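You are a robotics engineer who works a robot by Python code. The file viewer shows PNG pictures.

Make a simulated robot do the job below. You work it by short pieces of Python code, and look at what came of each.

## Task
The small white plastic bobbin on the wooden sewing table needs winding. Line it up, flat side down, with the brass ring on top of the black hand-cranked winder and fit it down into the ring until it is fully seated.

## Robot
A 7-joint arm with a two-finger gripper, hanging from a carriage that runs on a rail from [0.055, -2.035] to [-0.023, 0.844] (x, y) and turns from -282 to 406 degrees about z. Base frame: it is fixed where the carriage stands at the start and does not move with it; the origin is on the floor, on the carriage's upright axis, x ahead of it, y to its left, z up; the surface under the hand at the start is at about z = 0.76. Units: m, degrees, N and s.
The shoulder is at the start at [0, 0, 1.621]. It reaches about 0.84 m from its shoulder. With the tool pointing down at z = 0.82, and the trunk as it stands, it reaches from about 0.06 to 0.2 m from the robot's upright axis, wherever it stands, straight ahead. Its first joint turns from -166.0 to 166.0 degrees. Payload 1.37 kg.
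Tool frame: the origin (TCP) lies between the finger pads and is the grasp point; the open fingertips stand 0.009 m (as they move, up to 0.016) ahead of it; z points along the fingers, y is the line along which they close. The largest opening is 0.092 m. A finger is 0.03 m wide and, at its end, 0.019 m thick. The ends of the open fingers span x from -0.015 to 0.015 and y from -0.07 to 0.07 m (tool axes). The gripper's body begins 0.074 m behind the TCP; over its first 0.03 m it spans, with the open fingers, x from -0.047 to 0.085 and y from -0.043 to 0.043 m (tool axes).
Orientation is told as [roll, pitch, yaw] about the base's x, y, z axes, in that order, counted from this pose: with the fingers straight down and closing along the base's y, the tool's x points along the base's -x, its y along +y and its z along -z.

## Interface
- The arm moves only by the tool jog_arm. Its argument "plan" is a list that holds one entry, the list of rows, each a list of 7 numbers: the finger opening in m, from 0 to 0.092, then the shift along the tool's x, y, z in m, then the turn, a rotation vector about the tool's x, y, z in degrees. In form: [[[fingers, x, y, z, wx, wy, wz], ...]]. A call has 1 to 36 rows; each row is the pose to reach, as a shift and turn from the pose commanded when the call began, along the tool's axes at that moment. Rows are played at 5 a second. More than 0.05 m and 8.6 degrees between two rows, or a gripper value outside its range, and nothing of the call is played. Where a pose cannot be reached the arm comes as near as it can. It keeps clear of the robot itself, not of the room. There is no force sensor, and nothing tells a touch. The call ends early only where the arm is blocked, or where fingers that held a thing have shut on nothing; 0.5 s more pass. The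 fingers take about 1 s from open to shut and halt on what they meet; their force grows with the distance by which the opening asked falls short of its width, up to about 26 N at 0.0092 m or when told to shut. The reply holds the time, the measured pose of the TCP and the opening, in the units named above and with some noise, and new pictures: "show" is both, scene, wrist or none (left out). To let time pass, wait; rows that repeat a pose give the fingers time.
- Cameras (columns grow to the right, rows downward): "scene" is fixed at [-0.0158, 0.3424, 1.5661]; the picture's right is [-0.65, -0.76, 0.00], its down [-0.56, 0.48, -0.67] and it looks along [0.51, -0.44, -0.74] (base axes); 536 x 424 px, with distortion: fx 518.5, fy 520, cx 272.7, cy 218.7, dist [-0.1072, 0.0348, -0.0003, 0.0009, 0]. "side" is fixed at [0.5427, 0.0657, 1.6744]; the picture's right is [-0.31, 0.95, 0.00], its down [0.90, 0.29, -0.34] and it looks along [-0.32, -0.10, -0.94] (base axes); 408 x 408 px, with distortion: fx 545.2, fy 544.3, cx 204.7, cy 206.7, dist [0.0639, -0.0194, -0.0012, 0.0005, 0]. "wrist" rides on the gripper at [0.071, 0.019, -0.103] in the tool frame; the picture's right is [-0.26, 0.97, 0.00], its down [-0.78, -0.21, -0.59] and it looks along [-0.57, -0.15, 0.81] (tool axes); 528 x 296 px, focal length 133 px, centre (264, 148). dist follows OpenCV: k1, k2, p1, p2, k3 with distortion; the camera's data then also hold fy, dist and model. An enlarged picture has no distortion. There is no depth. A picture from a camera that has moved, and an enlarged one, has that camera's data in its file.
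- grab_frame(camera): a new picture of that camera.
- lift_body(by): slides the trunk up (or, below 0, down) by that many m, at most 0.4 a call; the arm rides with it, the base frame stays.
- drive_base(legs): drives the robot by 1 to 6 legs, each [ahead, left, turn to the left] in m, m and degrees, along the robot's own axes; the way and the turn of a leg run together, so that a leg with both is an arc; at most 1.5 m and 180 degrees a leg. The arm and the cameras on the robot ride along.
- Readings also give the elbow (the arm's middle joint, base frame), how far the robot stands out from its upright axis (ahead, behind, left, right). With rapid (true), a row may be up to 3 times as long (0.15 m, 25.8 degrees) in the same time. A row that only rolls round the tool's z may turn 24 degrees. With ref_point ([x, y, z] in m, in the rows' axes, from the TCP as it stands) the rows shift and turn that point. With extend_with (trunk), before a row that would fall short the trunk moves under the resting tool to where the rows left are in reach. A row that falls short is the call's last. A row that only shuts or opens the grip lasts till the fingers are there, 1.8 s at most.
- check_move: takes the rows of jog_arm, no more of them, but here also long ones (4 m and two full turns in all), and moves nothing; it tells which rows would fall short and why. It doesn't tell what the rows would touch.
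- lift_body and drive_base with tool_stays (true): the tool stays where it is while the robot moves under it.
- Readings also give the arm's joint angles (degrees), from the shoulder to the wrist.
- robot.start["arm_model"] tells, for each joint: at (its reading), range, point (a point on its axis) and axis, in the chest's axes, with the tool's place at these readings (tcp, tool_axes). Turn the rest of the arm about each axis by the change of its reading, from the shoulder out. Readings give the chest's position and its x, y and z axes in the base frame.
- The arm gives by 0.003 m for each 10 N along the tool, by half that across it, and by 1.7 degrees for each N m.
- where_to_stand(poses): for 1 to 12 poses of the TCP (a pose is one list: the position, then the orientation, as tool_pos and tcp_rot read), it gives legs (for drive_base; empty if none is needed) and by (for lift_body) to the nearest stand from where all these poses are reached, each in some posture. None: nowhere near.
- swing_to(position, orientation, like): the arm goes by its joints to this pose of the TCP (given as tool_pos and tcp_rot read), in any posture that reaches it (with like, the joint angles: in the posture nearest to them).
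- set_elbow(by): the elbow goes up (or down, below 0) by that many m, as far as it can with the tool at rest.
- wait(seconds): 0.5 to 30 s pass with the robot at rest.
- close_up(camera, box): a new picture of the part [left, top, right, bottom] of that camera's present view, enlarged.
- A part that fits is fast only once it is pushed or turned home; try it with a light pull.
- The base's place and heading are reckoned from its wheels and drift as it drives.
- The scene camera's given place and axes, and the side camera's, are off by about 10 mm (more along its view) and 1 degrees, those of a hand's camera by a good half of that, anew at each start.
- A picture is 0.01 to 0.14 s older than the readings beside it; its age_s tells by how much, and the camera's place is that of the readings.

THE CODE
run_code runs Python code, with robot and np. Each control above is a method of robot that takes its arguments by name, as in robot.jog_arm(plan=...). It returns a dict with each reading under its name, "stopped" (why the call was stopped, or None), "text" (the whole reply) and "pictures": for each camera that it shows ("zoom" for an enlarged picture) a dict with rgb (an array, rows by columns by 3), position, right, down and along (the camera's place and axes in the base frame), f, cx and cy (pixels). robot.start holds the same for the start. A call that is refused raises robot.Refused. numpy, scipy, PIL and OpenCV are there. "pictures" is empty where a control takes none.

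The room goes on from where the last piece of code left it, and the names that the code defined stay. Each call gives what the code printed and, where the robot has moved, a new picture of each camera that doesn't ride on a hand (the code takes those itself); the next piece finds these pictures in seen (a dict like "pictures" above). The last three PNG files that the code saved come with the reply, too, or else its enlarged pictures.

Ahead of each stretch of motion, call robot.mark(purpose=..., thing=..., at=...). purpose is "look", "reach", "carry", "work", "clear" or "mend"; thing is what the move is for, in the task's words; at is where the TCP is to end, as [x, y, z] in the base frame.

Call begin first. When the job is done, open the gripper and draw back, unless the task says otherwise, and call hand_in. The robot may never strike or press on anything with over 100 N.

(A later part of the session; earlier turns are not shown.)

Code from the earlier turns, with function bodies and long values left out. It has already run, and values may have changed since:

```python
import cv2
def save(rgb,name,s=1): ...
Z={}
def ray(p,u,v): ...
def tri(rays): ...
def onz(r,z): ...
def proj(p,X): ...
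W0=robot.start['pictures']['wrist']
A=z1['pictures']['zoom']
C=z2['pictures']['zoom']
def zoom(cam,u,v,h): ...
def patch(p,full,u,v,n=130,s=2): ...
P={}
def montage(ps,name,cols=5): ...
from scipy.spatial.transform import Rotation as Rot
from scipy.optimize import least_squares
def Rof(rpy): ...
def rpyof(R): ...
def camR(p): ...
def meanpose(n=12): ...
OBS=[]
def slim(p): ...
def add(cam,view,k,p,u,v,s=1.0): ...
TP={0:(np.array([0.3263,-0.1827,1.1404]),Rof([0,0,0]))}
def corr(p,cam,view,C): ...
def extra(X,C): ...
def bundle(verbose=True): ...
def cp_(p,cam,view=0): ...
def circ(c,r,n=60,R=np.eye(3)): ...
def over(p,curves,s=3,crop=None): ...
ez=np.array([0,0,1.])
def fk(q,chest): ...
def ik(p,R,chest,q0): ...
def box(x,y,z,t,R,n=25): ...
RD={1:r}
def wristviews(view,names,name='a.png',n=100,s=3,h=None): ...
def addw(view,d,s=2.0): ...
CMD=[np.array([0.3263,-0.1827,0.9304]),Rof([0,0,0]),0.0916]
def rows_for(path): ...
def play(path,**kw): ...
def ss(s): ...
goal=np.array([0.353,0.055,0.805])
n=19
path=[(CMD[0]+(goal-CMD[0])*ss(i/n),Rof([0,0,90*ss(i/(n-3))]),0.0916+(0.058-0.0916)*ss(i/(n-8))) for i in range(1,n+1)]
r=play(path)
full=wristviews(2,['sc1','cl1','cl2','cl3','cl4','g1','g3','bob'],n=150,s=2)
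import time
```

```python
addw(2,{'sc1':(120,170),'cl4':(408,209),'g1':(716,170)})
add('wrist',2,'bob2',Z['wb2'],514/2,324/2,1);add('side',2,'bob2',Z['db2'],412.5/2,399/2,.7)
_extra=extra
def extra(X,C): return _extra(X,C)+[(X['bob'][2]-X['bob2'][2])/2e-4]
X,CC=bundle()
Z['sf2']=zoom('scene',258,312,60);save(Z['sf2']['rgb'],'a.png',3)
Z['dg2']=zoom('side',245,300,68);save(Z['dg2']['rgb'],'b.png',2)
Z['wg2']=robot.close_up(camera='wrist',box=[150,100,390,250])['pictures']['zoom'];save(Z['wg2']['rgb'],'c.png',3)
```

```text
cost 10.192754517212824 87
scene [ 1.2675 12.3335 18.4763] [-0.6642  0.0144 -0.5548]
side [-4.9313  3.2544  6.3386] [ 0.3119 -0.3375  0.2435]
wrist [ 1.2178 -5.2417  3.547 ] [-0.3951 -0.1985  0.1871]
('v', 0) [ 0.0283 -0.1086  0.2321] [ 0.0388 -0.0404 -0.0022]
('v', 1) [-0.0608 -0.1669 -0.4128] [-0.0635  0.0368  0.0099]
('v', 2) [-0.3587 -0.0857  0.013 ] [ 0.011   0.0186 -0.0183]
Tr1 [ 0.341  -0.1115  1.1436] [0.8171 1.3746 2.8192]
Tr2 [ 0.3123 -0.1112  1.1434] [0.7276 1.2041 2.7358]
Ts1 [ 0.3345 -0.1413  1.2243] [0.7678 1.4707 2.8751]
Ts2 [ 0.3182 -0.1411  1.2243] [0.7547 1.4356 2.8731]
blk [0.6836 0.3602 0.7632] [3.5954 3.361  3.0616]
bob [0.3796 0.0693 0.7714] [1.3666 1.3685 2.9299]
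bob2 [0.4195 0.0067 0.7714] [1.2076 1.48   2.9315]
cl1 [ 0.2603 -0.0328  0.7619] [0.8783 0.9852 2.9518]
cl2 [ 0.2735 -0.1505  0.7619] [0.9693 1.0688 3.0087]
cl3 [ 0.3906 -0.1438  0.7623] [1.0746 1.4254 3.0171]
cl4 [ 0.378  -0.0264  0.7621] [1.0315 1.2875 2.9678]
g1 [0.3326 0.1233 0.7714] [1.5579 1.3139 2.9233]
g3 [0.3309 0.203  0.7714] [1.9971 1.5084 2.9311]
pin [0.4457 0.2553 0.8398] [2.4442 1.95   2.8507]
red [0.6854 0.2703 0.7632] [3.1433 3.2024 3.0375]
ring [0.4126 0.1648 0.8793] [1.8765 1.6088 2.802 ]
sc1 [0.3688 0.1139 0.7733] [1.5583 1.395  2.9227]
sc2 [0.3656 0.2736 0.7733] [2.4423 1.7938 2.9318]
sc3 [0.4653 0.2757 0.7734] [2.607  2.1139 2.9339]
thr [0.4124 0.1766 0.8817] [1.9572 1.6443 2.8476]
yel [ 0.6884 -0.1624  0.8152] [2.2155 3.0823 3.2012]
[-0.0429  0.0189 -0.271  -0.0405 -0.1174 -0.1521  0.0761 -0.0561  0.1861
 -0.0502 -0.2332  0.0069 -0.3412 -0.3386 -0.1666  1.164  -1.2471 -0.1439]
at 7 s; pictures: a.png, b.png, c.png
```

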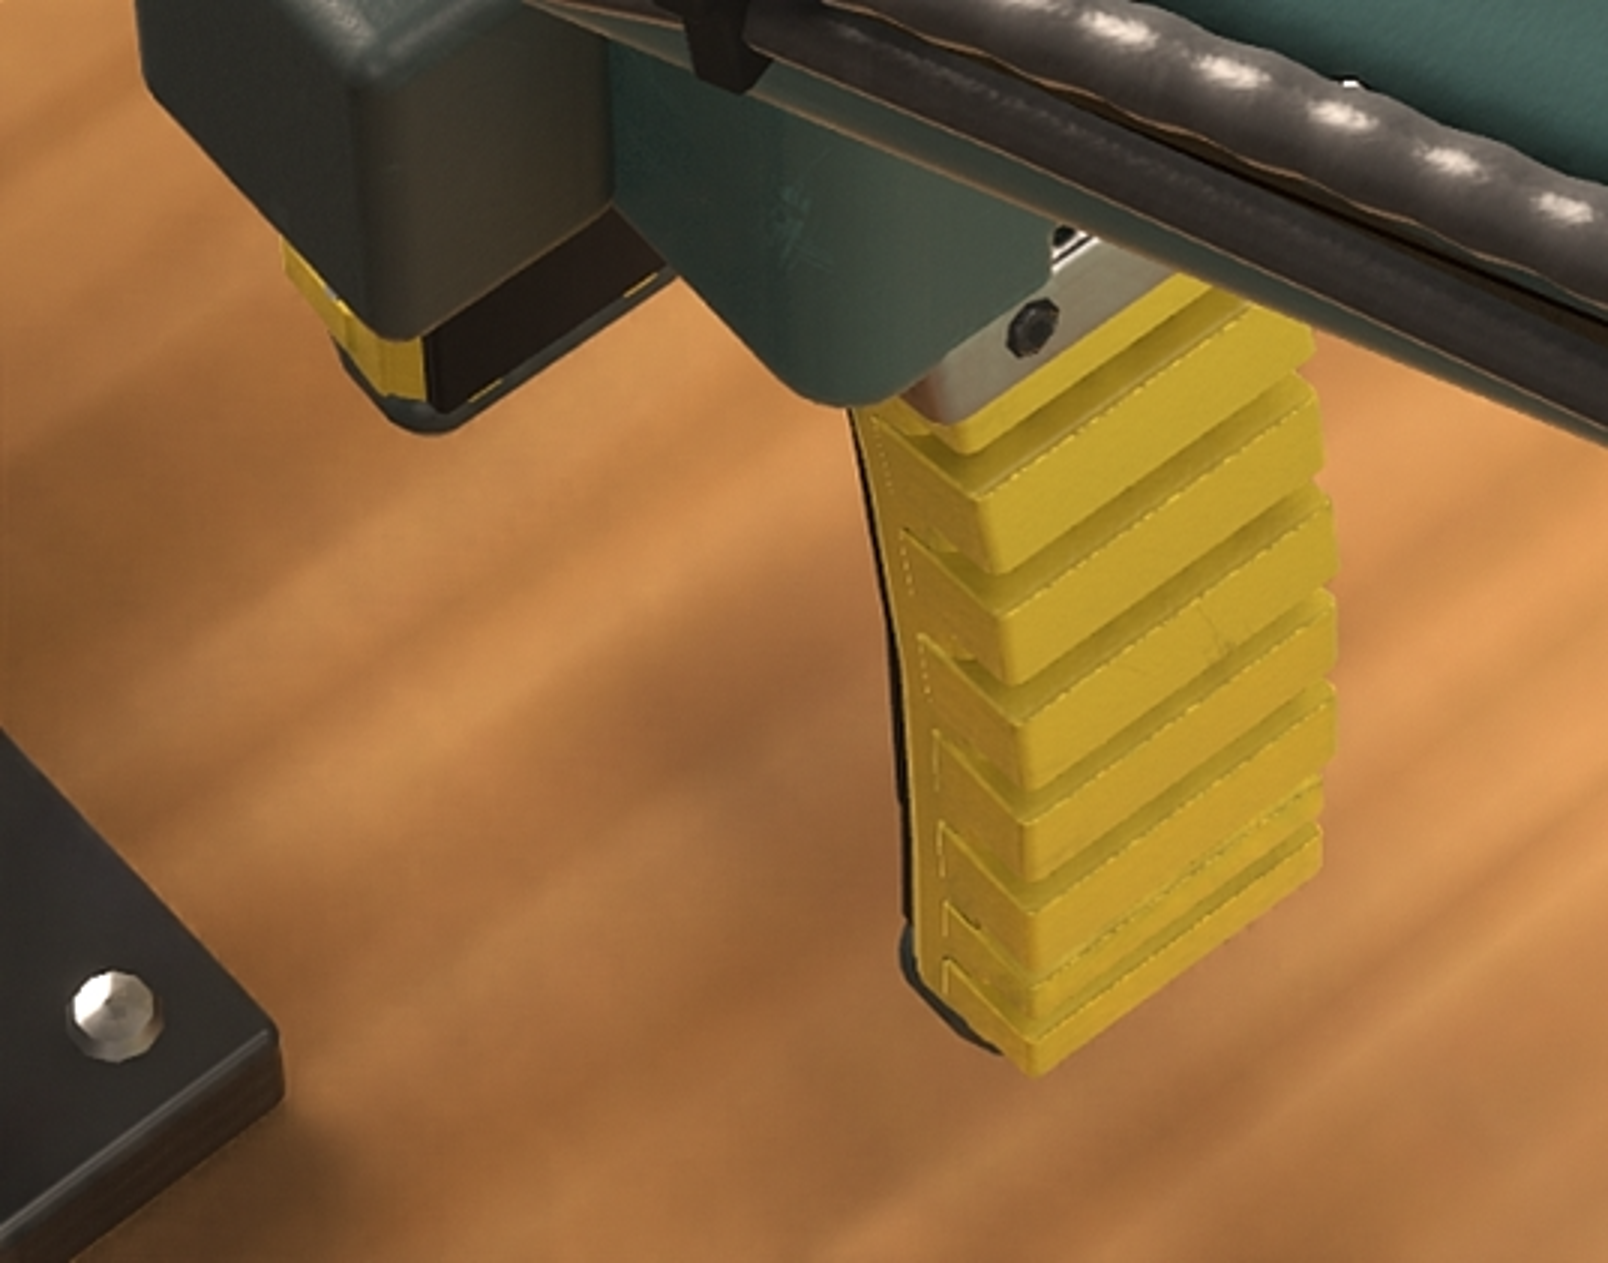

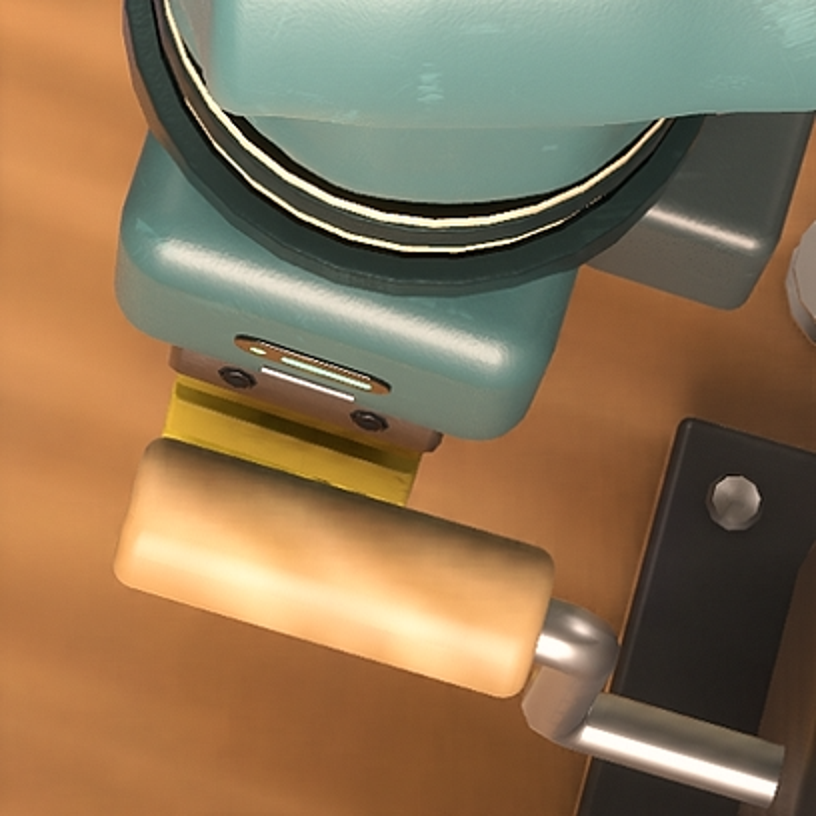

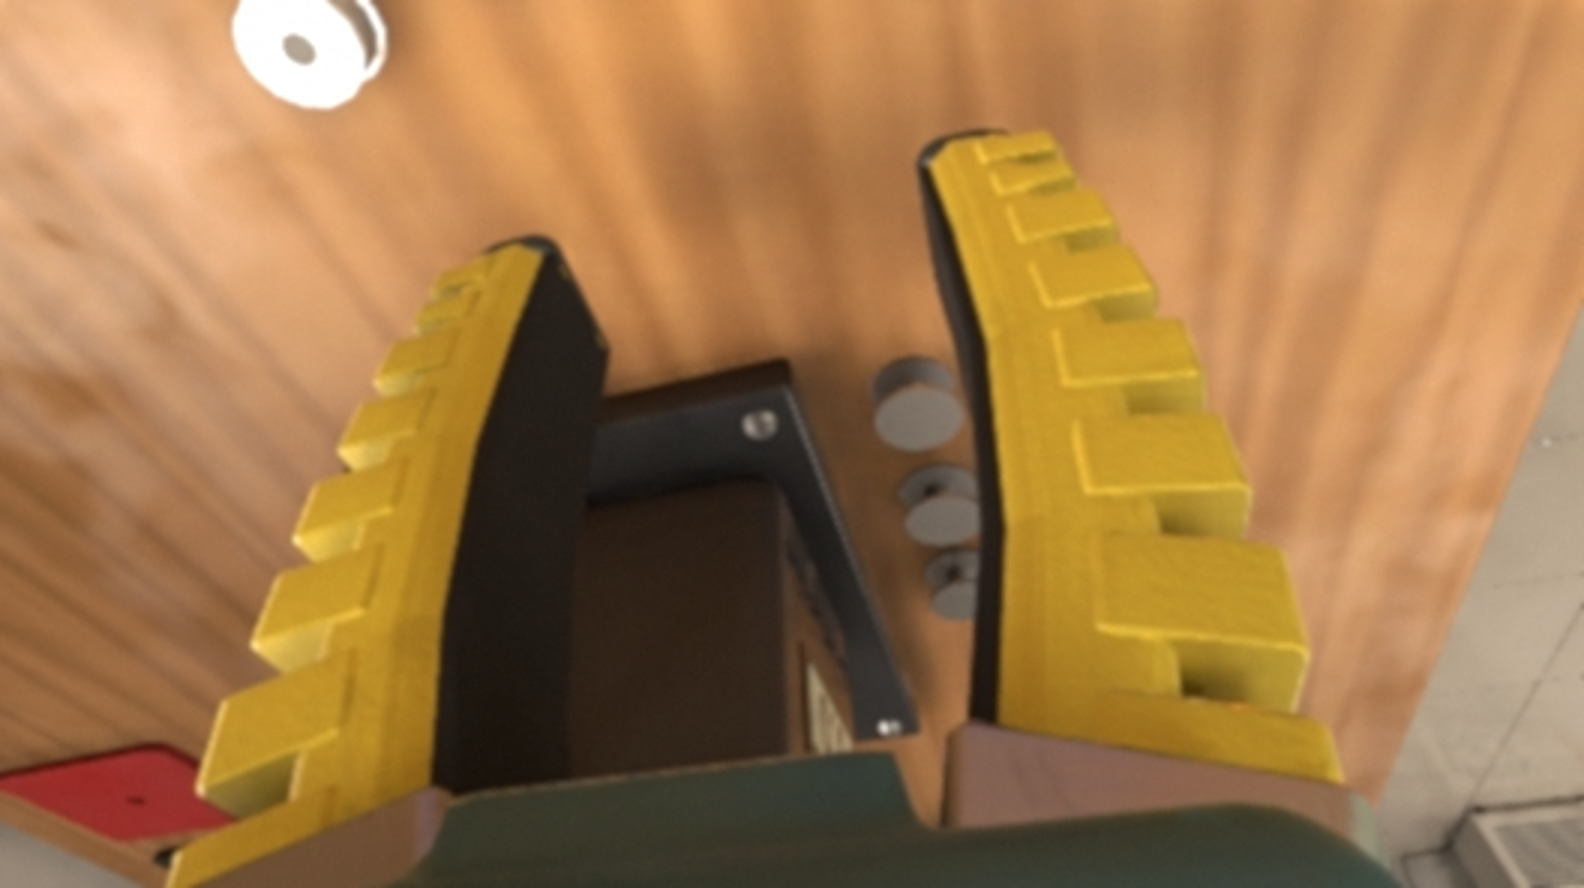

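```python
TP[1]=(np.array([0.3262,-0.1828,0.9309]),Rof([0.05,-0.1,0]))
TP[2]=(np.array([0.3531,0.0547,0.8043]),Rof([0.05,0,89.95]))
MP=np.array([0.071,0.019,-0.103]);MR=Rot.from_matrix(Rof(robot.start['tcp_rot']).T@camR(W0)).as_matrix()
# tool points: name 'T..', optional mirror suffix  /x /y /xy
ren={'Ts2':'Ts','Ts1':'Ts/x','Tr2':'Tr','Tr1':'Tr/x'}
OBS=[(o[0],o[1],ren.get(o[2],o[2]))+o[3:] for o in OBS]
add('scene',2,'Ts/x',Z['sf2'],1034/3,331/3,1.5)
add('side',2,'Ts/y',Z['dg2'],236/2,378/2,1.5);add('side',2,'Ts/xy',Z['dg2'],369/2,421/2,1.5)
add('scene',2,'Ty2/y',Z['sf2'],645/3,286/3,2);add('scene',2,'Ty2/xy',Z['sf2'],485/3,392/3,2)
add('wrist',2,'Ty2/y',Z['wf2'],455/3,396/3,1.5);add('wrist',2,'Ty2/xy',Z['wf2'],522/3,528/3,1.5)
add('scene',2,'Tr2',Z['sf2'],1322/3,870/3,2.5);add('scene',2,'Tr2/x',Z['sf2'],1036/3,1077/3,2.5)
add('wrist',2,'Tr2',Z['wf2'],1366/3,134/3,1.5);add('wrist',2,'Tr2/y',Z['wf2'],219/3,401/3,1.5)
add('wrist',0,'Tr/y',Z['wg'],194/2,227/2,1.5)
def toolpose(view,C=None):
    C=CC if C is None else C
    t,R=TP[view];c=C.get(('v',view),np.zeros(6));return t+c[:3],Rot.from_rotvec(c[3:]).as_matrix()@R
def corr(p,cam,view,C):
    q=dict(p);R=camR(p);pos=np.array(p['position'])
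    if cam=='wrist':
        t,Rt=(np.zeros(3),np.eye(3)) if view=='tool' else toolpose(view,C)
        pos=t+Rt@MP;R=Rt@MR
    c=C[cam];pos=pos+R@c[:3];R=R@Rot.from_rotvec(c[3:]).as_matrix()
    q['position']=pos;q['right'],q['down'],q['along']=R.T
    return q
def world(k,view,X,C):
    if k[0]!='T': return X[k]
    b,_,m=k.partition('/');t,R=toolpose(view,C)
    return t+R@(X[b]*[-1 if 'x' in m else 1,-1 if 'y' in m else 1,1])
def extra(X,C):
    r=[(X['g1'][2]-X['g3'][2])/3e-4,(X['sc1'][2]-X['sc2'][2])/2e-4,(X['sc1'][2]-X['sc3'][2])/2e-4,(X['red'][2]-X['blk'][2])/1e-3]
    r+=[(X[k][2]-X['red'][2]+0.001)/0.001 for k in('cl1','cl2','cl3','cl4')]
    r+=[(X['cl1'][2]-0.7615)/0.004,(X['bob'][2]-X['bob2'][2])/2e-4]
    return r
X.update({'Ts':np.array([.008,.04,-.084]),'Tr':np.array([.0145,.07,-.003]),'Tr2':np.array([.0145,.047,.013]),'Ty2':np.array([.01,.03,.011])})
def bundle(verbose=True):
    names=sorted({o[2].partition('/')[0] for o in OBS});views=sorted({o[1] for o in OBS if o[0]=='wrist' or o[2][0]=='T'})
    ck=['scene','side','wrist']+[('v',v) for v in views]
    sg={'scene':[.01,.01,.015]+[.0175]*3,'side':[.01,.01,.015]+[.0175]*3,'wrist':[.005,.005,.007]+[.01]*3}
    sig=np.array([sg.get(k,[.0008]*3+[.0025]*3) for k in ck])
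    X0=[X[n] if n in X else tri([ray(cp_(o[3],o[0],o[1]),o[4],o[5]) for o in OBS if o[2]==n])[0] for n in names]
    def un(x): return dict(zip(names,x[sig.size:].reshape(-1,3))),dict(zip(ck,x[:sig.size].reshape(-1,6)))
    def f(x):
        X,C=un(x);r=[]
        for cam,view,k,p,u,v,s in OBS:
            r+=list((proj(corr(p,cam,view,C),world(k,view,X,C))[0]-[u,v])/p['f']/s)
        return np.r_[r,x[:sig.size]/sig.ravel(),extra(X,C)]
    s=least_squares(f,np.r_[np.ravel([CC.get(k,np.zeros(6)) for k in ck]),np.ravel(X0)],x_scale=0.01)
    Xn,C=un(s.x);sd=un(np.sqrt(np.diag(np.linalg.inv(s.jac.T@s.jac))))
    print('cost',s.cost,len(s.fun)-len(s.x))
    for k in C: print(k,C[k][:3]*1e3,np.degrees(C[k][3:]))
    for k in Xn:
        if k[0]=='T' or k[:3] in('bob','rin'): print(k,Xn[k],sd[0][k]*1e3)
    for i,o in enumerate(OBS):
        if np.abs(s.fun[2*i:2*i+2]).max()>2.5: print('res',o[:3],s.fun[2*i:2*i+2])
    return Xn,C
X,CC=bundle()
def rectify(p,x=0.0148,yr=(-.075,.075),zr=(-.08,.025),k=10000):
    q=cp_(p,'wrist','tool')
    ys=np.arange(yr[0],yr[1],1/k);zs=np.arange(zr[0],zr[1],1/k)
    Y,Zz=np.meshgrid(ys,zs);uv=proj(q,np.stack([0*Y+x,Y,Zz],-1).reshape(-1,3)).reshape(*Y.shape,2).astype(np.float32)-0.5
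    im=cv2.remap(p['rgb'],uv[...,0],uv[...,1],cv2.INTER_CUBIC)
    for y in np.arange(-.07,.071,.01):
        i=int(round((y-yr[0])*k))
        if 0<=i<im.shape[1]: im[::3,i]=(255,0,0) if abs(y)<1e-6 else (0,255,255)
    for z in np.arange(-.08,.051,.01):
        i=int(round((z-zr[0])*k))
        if 0<=i<im.shape[0]: im[i,::3]=(255,0,0) if abs(z)<1e-6 else (0,255,255)
    return im
save(rectify(Z['wg']),'a.png');save(rectify(Z['wg2']),'b.png')
```

```text
cost 10.615802200163312 103
scene [ 5.0455 11.1635 15.2951] [-0.6181 -0.2114 -0.8721]
side [-2.6627  1.5938  3.207 ] [ 0.346  -0.535  -0.1288]
wrist [ 1.7043 -3.6246  0.5979] [-0.4632  0.0874 -0.0829]
('v', 0) [0.1677 0.126  0.0647] [ 0.0369 -0.0479  0.0123]
('v', 1) [ 0.0197 -0.3477 -0.0537] [-0.0036  0.024   0.0256]
('v', 2) [-0.1601  0.2453 -0.0721] [-0.0461  0.0476 -0.0949]
Tr [ 0.0143  0.0709 -0.0065] [0.3483 0.3944 3.1978]
Tr2 [0.0146 0.0486 0.0033] [0.3467 0.311  3.2135]
Ts [ 0.0083  0.0412 -0.0872] [0.1623 0.3233 3.2372]
Ty2 [0.0081 0.0298 0.0063] [0.2623 0.3903 3.2111]
bob [0.3781 0.069  0.7748] [0.705  0.7294 3.1778]
bob2 [0.4185 0.0068 0.7749] [0.6672 0.6679 3.1799]
ring [0.4105 0.1649 0.8826] [0.8469 0.9005 3.1701]
at 7 s; pictures: a.png, b.png
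```

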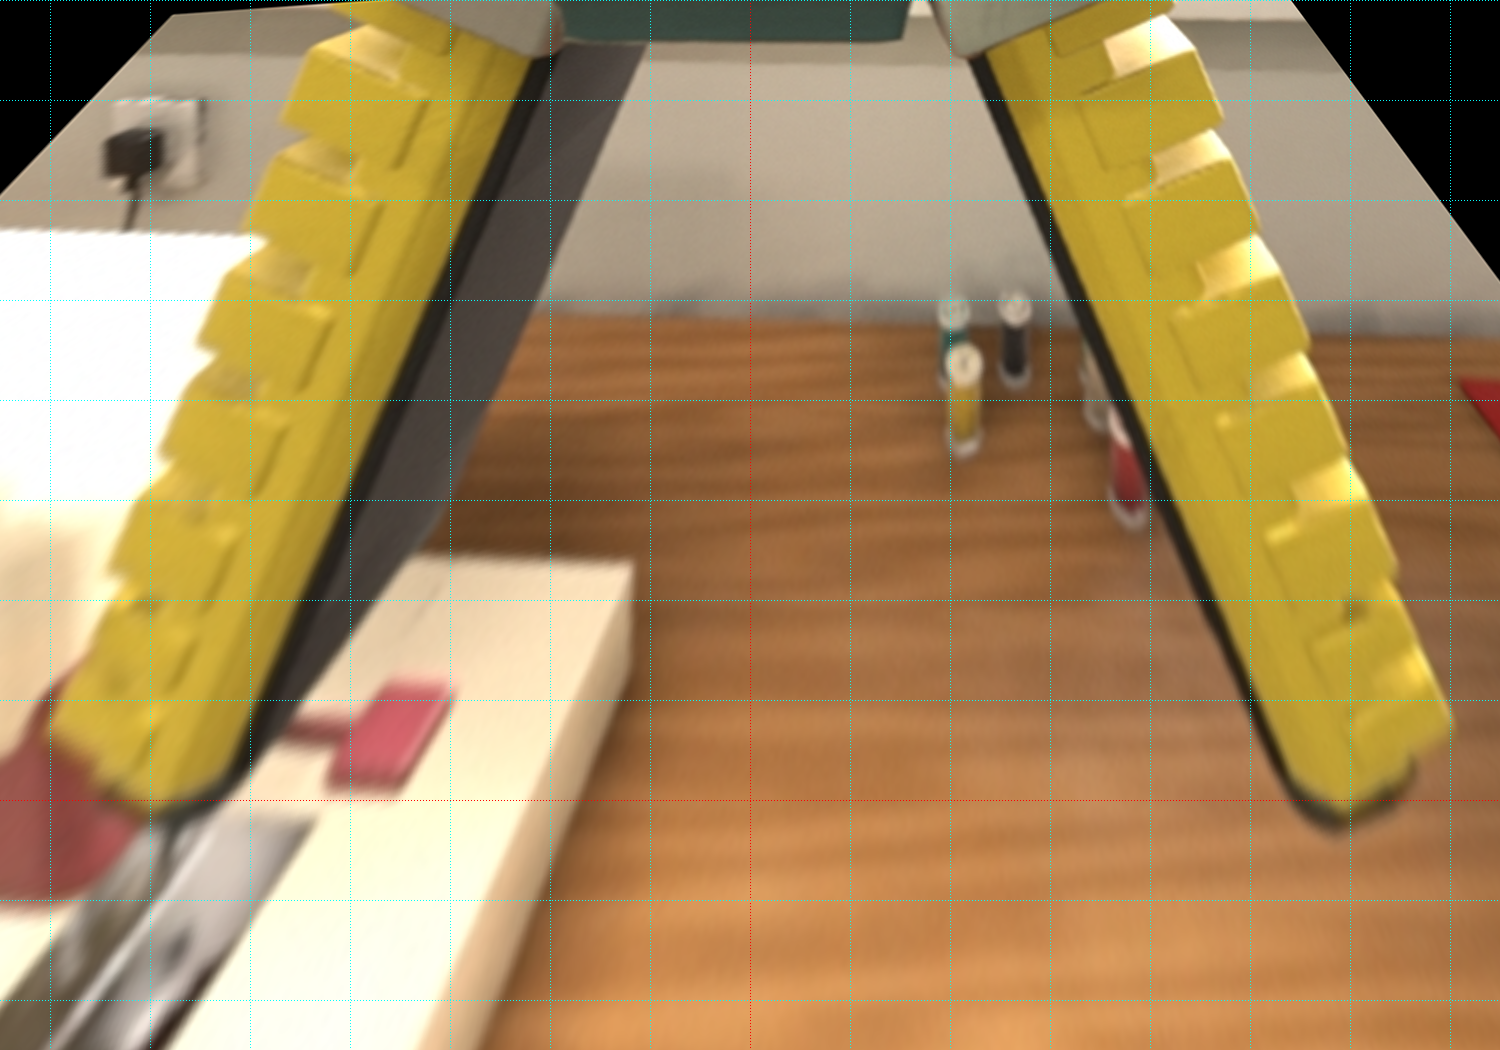

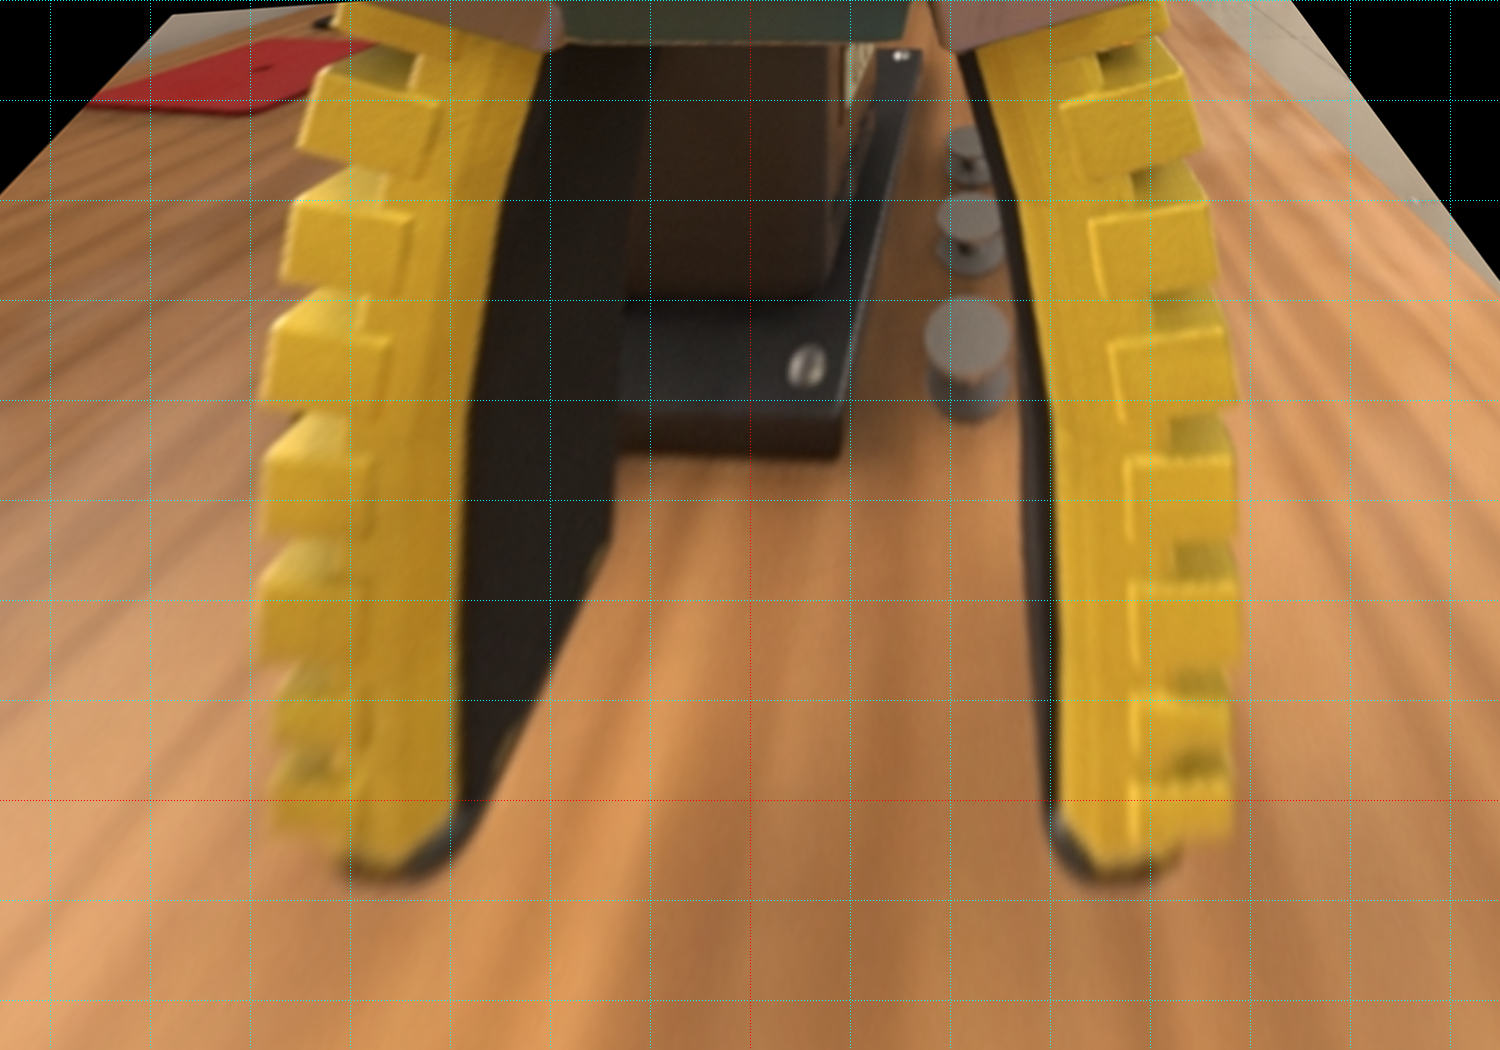

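```python
sA=cp_(A,'scene');dC=cp_(C,'side');wB=cp_(Z['wb'],'wrist',0);dg2=cp_(Z['dg2'],'side')
hr=tri([ray(sA,296,48),ray(dC,130,183),ray(wB,240,242)])[0];print(hr)
for uv in((152,447),(115,570),(133,508),(553,560),(520,690)): print(onz(ray(dg2,uv[0]/2,uv[1]/2),hr[2]))
t,R=toolpose(2)
for uv,z in(((300,392),-.083),((118,270),-.1),((680,296),-.09),((795,190),-.125)): print('body',R.T@(onz(ray(dg2,uv[0]/2,uv[1]/2),t[2]-z)-t))
def cyl(a,b,r):
    a=np.array(a);b=np.array(b);d=(b-a)/np.linalg.norm(b-a);u=np.cross(d,[1,0,0]);u/=np.linalg.norm(u);v=np.cross(d,u)
    return np.array([a+s*(b-a)+r*(np.cos(q)*u+np.sin(q)*v) for s in np.linspace(0,1,20) for q in np.linspace(0,6.28,16)])
OBST=np.vstack([cyl([.4135,.0385,hr[2]],[.4125,.089,hr[2]],.009),cyl([.412,.096,hr[2]],[.412,.096,.83],.0045),box((.366,.459),(.125,.208),(.77,.873),0,np.eye(3)),circ(X['ring'],.0173)])
def clearance(p,R,g):
    L_=(OBST-p)@R;w=0.02+g/2
    bs=[((-.025,.025),(-.037,.037),(-.125,-.076)),((-.017,.017),(-.043,.043),(-.09,-.074)),((-.048,-.02),(-.015,.015),(-.13,-.087)),((.02,.09),(-.005,.04),(-.145,-.09)),((-.015,.015),(-max(w,.045),max(w,.045)),(-.076,-.03)),((-.015,.015),(-w,w),(-.03,.012)),((-.033,.033),(-.033,.033),(-.2,-.125))]
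    return min(np.linalg.norm(np.maximum(np.maximum(np.array(b)[:,0]-L_,L_-np.array(b)[:,1]),0),axis=1).min() for b in bs)
def bez(ps,s):
    ps=[np.array(p,float) for p in ps]
    while len(ps)>1: ps=[a+(b-a)*s for a,b in zip(ps,ps[1:])]
    return ps[0]
n=17
path=[(bez([CMD[0],[0.345,-0.005,0.805],[0.385,-0.025,0.803],[0.4185,-0.013,0.795]],ss(i/n)),Rof([0,0,90*(1-ss(i/(n-1)))]),0.058) for i in range(1,n+1)]
print(np.array([clearance(*q) for q in path])*1000)
print(robot.check_move(plan=[rows_for(path)])['text'])
```

```text
[0.412  0.089  0.9007]
[0.407  0.0398 0.9007]
[0.422  0.0401 0.9007]
[0.4145 0.0399 0.9007]
[0.405  0.0883 0.9007]
[0.4206 0.0889 0.9007]
body [ 0.0006 -0.0397 -0.0831]
body [ 0.0251 -0.0359 -0.1   ]
body [-0.0391 -0.0158 -0.0901]
body [-0.0468 -0.0077 -0.1251]
[ 8.7636  8.6274  8.2388  7.4232  9.1743 11.6622  5.1001  7.8105  6.465
 15.3206 11.2367 10.9066 10.3753 11.5067 11.3251 10.9324 10.7964]
every row is in reach
at 7 s; pictures: scene, side
```

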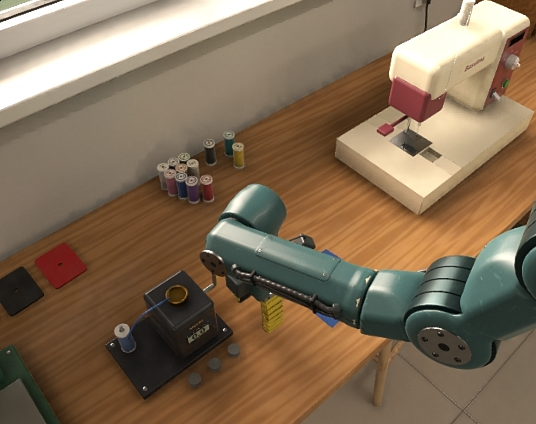

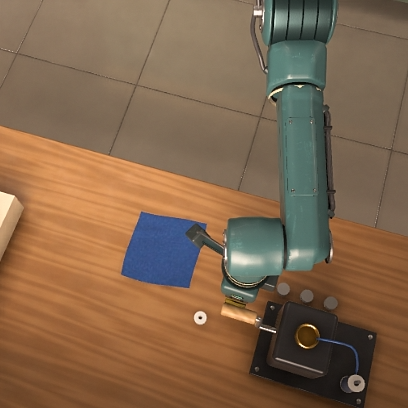

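```python
n=18
path=[(bez([CMD[0],[0.340,-0.010,0.805],[0.385,-0.025,0.804],[0.4185,-0.012,0.796]],ss(i/n)),Rof([0,0,90*(1-ss((i-2)/(n-2)))]),0.058) for i in range(1,n+1)]
cl=np.array([clearance(*q) for q in path])*1000;print(cl)
assert cl.min()>7
robot.mark(purpose='reach',thing='white plastic bobbin',at=[0.4185,-0.002,0.779])
r=play(path);RD[3]=r
def settp(view,r):
    TP[view]=((CMD[0]+np.array(r['tool_pos']))/2,Rot.from_matrix([CMD[1],Rof(r['tcp_rot'])]).mean().as_matrix())
settp(3,r)
full=robot.grab_frame(camera='wrist')['pictures']['wrist'];save(full['rgb'],'a.png',2)
Z['wf3']=zoom('wrist',266,136,70)
B=X['bob2'];cb=[(circ(B,.0103),'red'),(circ(B-.0112*ez,.0103),'blue')]
save(over(cp_(Z['wf3'],'wrist',3),cb,3),'b.png')
Z['dg3']=zoom('side',210,320,80);Z['sf3']=zoom('scene',262,275,70)
save(np.hstack([Z['dg3']['rgb'],Z['sf3']['rgb'][:408]]),'c.png',2)
```

```text
[ 9.1103  9.9761 10.6542 10.4586 10.0579 12.8217 16.4114  8.2869 10.5941
  8.0774 12.6278 13.3444 11.1614  8.9505  9.7763  9.9827  9.5988  9.394 ]
None time_s: 10.9
tool_pos: [0.4194, -0.0121, 0.7967]
tcp_rot: [-0.1, 0.1, -0.2]
grip_width: 0.0577
joint angles: [-6.7, 20.0, 2.7, 50.9, -0.1, -73.7, 6.8]
elbow: [0.145, 0.0226, 1.1357]
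joints allow a turn about the tool's z of: [160.0, -170.0]
trunk travel left (down, up): [-0.45, 0.21]
robot x, y, heading: [0.0036, 0.0022, 0.2]
stands out: [0.466, 0.094, 0.129, 0.102]
chest position: [0.0006, 0.0005, 1.4111]
chest axes: [[1.0, 0.0, 0.0001], [0.0, 1.0, 0.0001], [-0.0001, -0.0001, 1.0]]
at 11 s; pictures: scene, side, a.png, b.png, c.png
```

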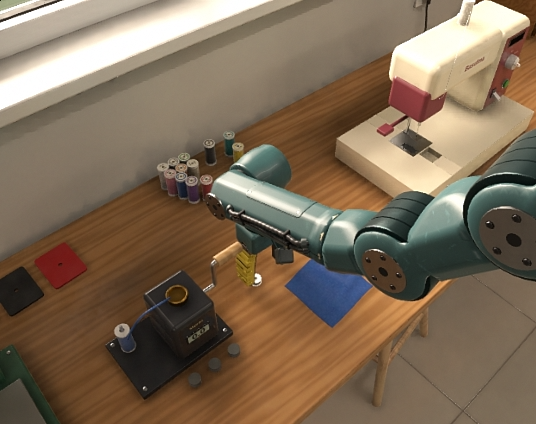

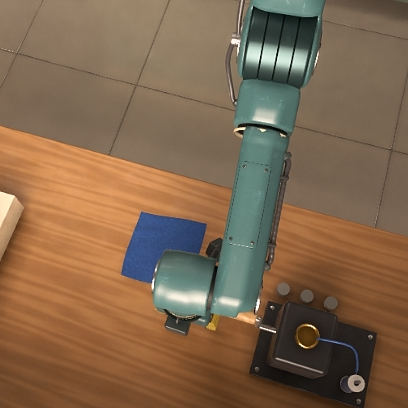

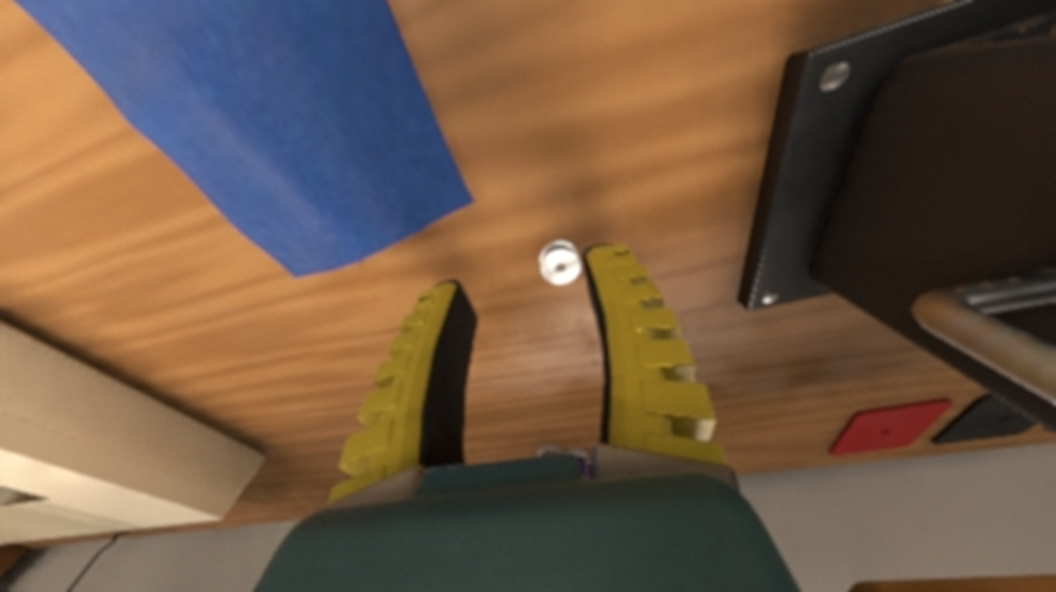

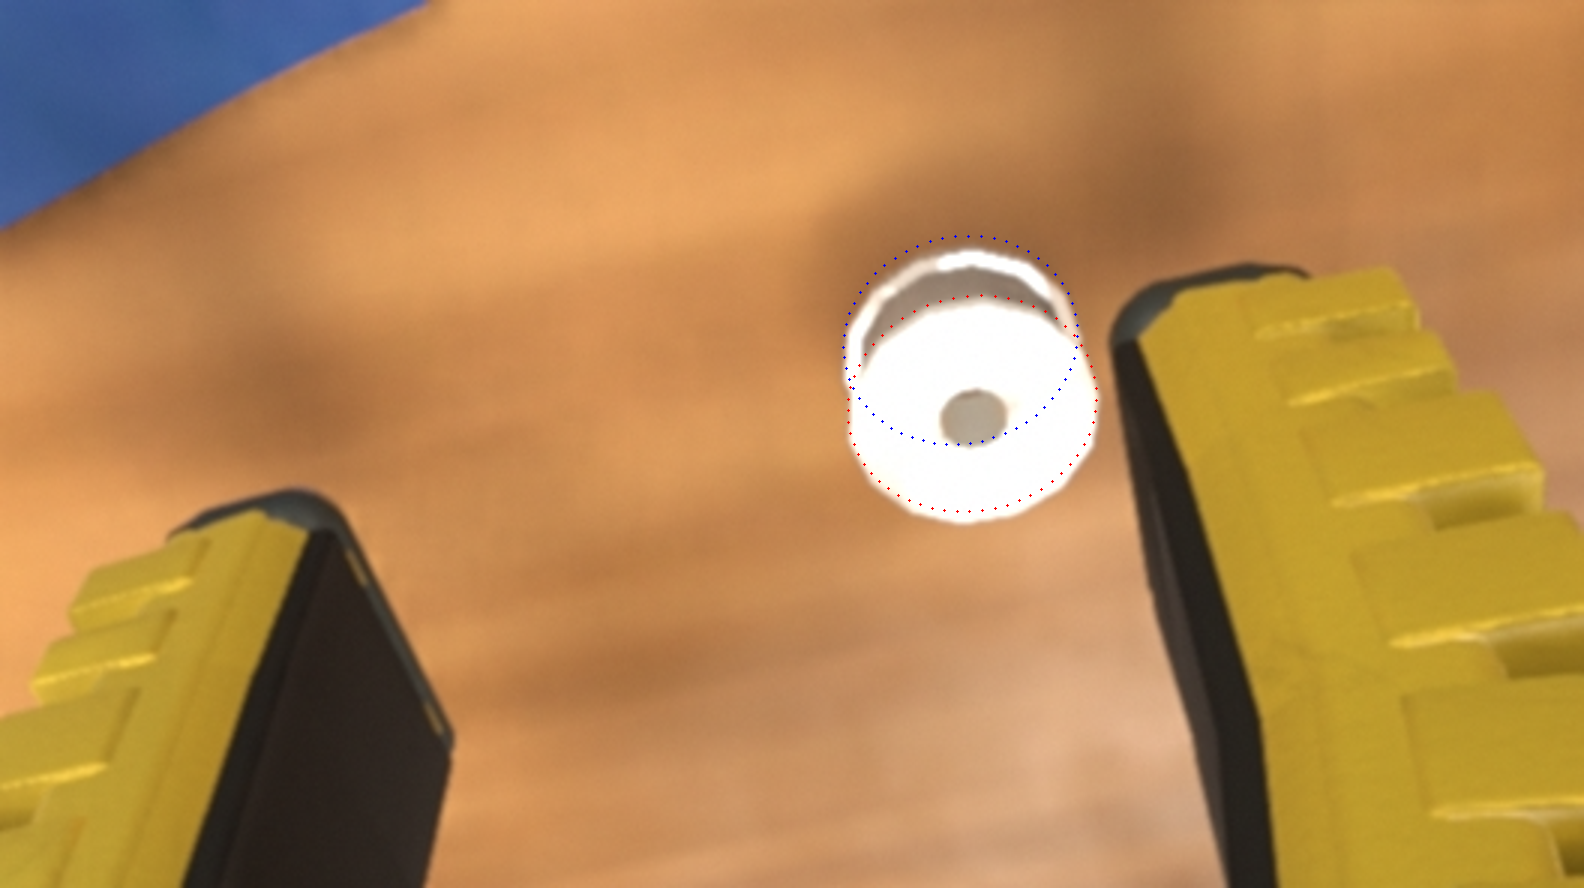

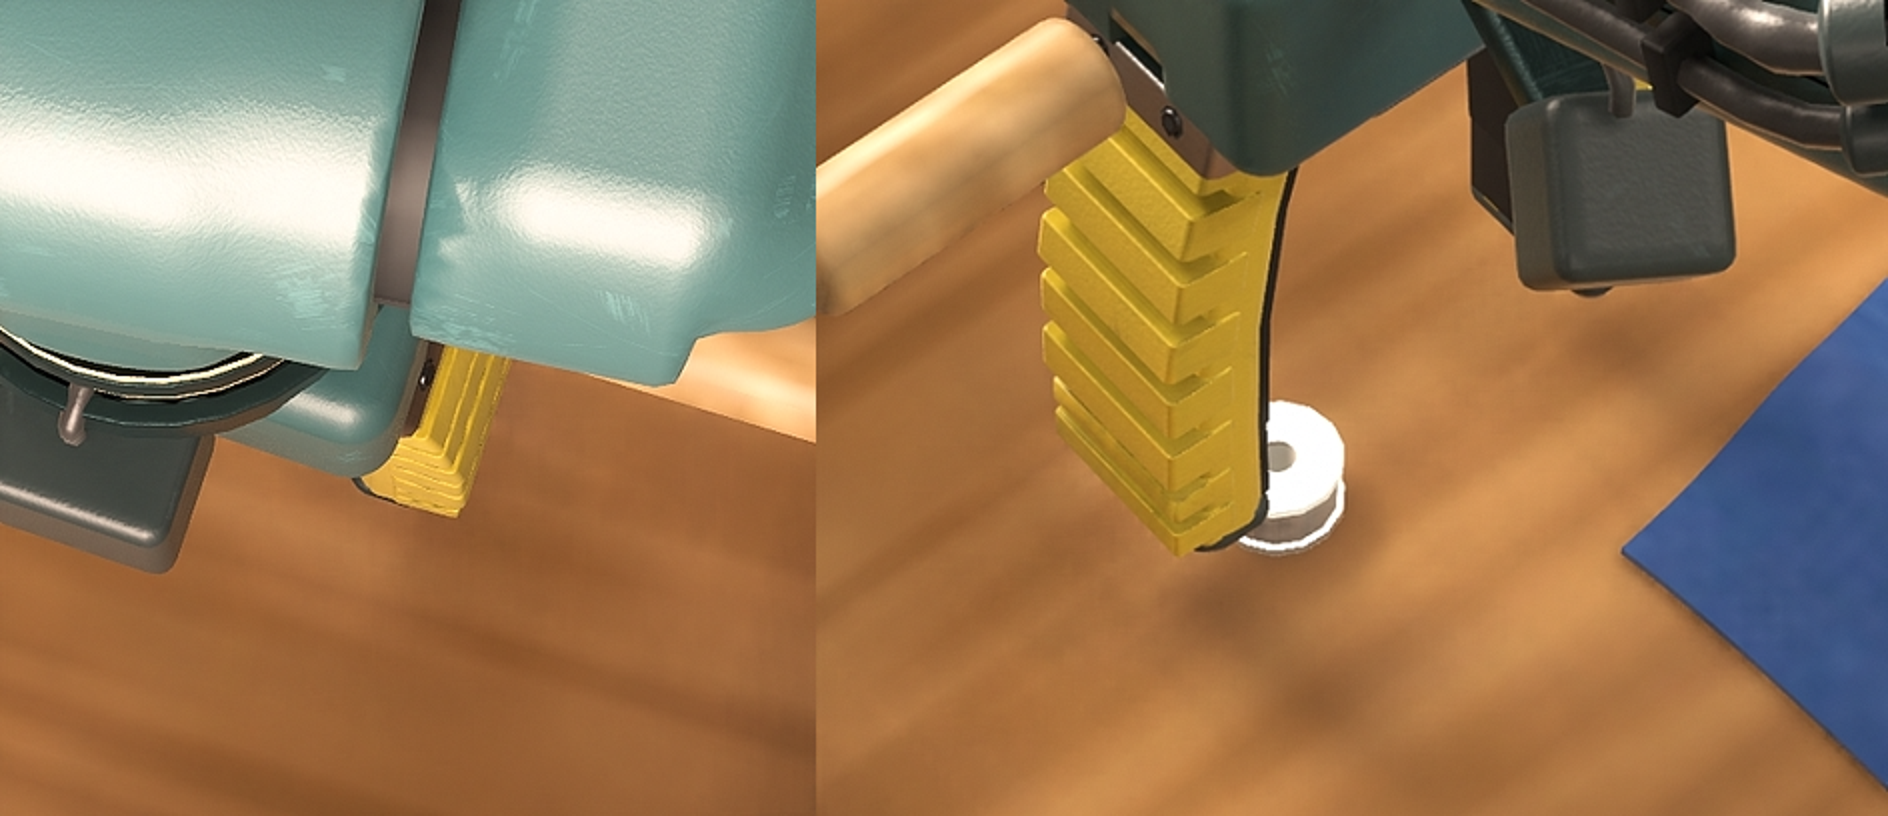

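```python
add('wrist',3,'bob2',Z['wf3'],974/3,417/3,.7);add('scene',3,'bob2',Z['sf3'],(1277-816)/2,456/2,1)
add('scene',3,'Ts',Z['sf3'],(1169-816)/2,123/2,1);add('scene',3,'Tr2',Z['sf3'],(1180-816)/2,556/2,1.5)
add('side',3,'Tr2/x',Z['dg3'],458/2,517/2,1.5);add('side',3,'Ts/x',Z['dg3'],430/2,378/2,1.5)
add('wrist',3,'sc1',full,836/2,77/2,.5);add('wrist',3,'cl4',full,473/2,202/2,.5);add('wrist',3,'cl3',full,295/2,278/2,.5);add('wrist',3,'red',full,885/2,432/2,.5)
X,CC=bundle()
t,R=toolpose(3);print('bobbin in tool',R.T@(X['bob2']-t),'tool-cmd',t-CMD[0])
off=t-CMD[0]
goal=np.array([X['bob2'][0],X['bob2'][1]-0.008,X['bob2'][2]+0.0032])-off;print(goal)
p0=CMD[0].copy();path=[]
for i in range(1,7):
    p=p0+(goal-p0)*np.array([ss(i/4),ss(i/4),ss(i/6)])+ez*0.001*ss(i/6)
    path.append((p,Rof([0,0,0]),0.058-0.014*ss(i/6)))
for i,g in enumerate((0.039,0.034,0.029,0.024,0.019,0.014,0.014)):
    path.append((goal+ez*0.001*max(0,1-(i+1)/4),Rof([0,0,0]),g))
assert abs(goal[2]-0.778)<0.003
robot.mark(purpose='reach',thing='white plastic bobbin',at=list(map(float,goal)))
r=play(path);RD[4]=r;settp(4,r)
Z['wf4']=zoom('wrist',264,142,60);save(Z['wf4']['rgb'],'a.png',3)
Z['wg4']=robot.close_up(camera='wrist',box=[150,100,390,250])['pictures']['zoom'];save(rectify(Z['wg4']),'b.png')
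Z['dg4']=zoom('side',210,320,80);Z['sf4']=zoom('scene',262,275,70)
save(np.hstack([Z['dg4']['rgb'],Z['sf4']['rgb'][:408]]),'c.png',2)
```

```text
cost 15.096643659038994 123
scene [ 4.8636 11.4571 16.1368] [-0.5877 -0.196  -0.8419]
side [-2.7355  1.6202  3.8814] [ 0.3368 -0.538  -0.0944]
wrist [ 1.642  -3.6607  0.8076] [-0.4536  0.089  -0.0668]
('v', 0) [0.1813 0.1715 0.1782] [ 0.0191 -0.0678 -0.0083]
('v', 1) [ 0.109  -0.2799  0.0626] [-0.01    0.0022  0.0037]
('v', 2) [0.0058 0.0531 0.1865] [-0.0356  0.0505 -0.1038]
('v', 3) [-0.2694  0.0787 -0.4906] [-0.0354  0.0497  0.0483]
Tr [ 0.0143  0.0709 -0.0063] [0.3353 0.3805 3.189 ]
Tr2 [0.0147 0.0483 0.0032] [0.2677 0.2602 3.1958]
Ts [ 0.0084  0.0411 -0.0868] [0.1515 0.2703 3.1979]
Ty2 [0.0081 0.0299 0.0065] [0.2617 0.3743 3.2027]
bob [0.3784 0.0688 0.775 ] [0.5703 0.5926 3.1676]
bob2 [0.4186 0.0067 0.775 ] [0.5339 0.5306 3.1688]
ring [0.4107 0.1646 0.8827] [0.6993 0.7396 3.1672]
bobbin in tool [0.0001 0.0187 0.0208] tool-cmd [ 0.0002  0.     -0.0001]
[ 0.4184 -0.0014  0.7784]
None time_s: 14.2
tool_pos: [0.4182, -0.0019, 0.7777]
tcp_rot: [0.0, 0.0, 0.0]
grip_width: 0.0155
joint angles: [-8.1, 23.2, 0.1, 45.6, 0.1, -68.9, 8.1]
elbow: [0.1559, 0.0224, 1.1403]
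joints allow a turn about the tool's z of: [160.0, -180.0]
trunk travel left (down, up): [-0.45, 0.21]
robot x, y, heading: [0.0036, 0.0022, 0.2]
stands out: [0.466, 0.094, 0.129, 0.102]
chest position: [0.0005, 0.0004, 1.4111]
chest axes: [[1.0, 0.0, 0.0], [0.0, 1.0, 0.0], [0.0, 0.0, 1.0]]
at 14 s; pictures: scene, side, a.png, b.png, c.png
```

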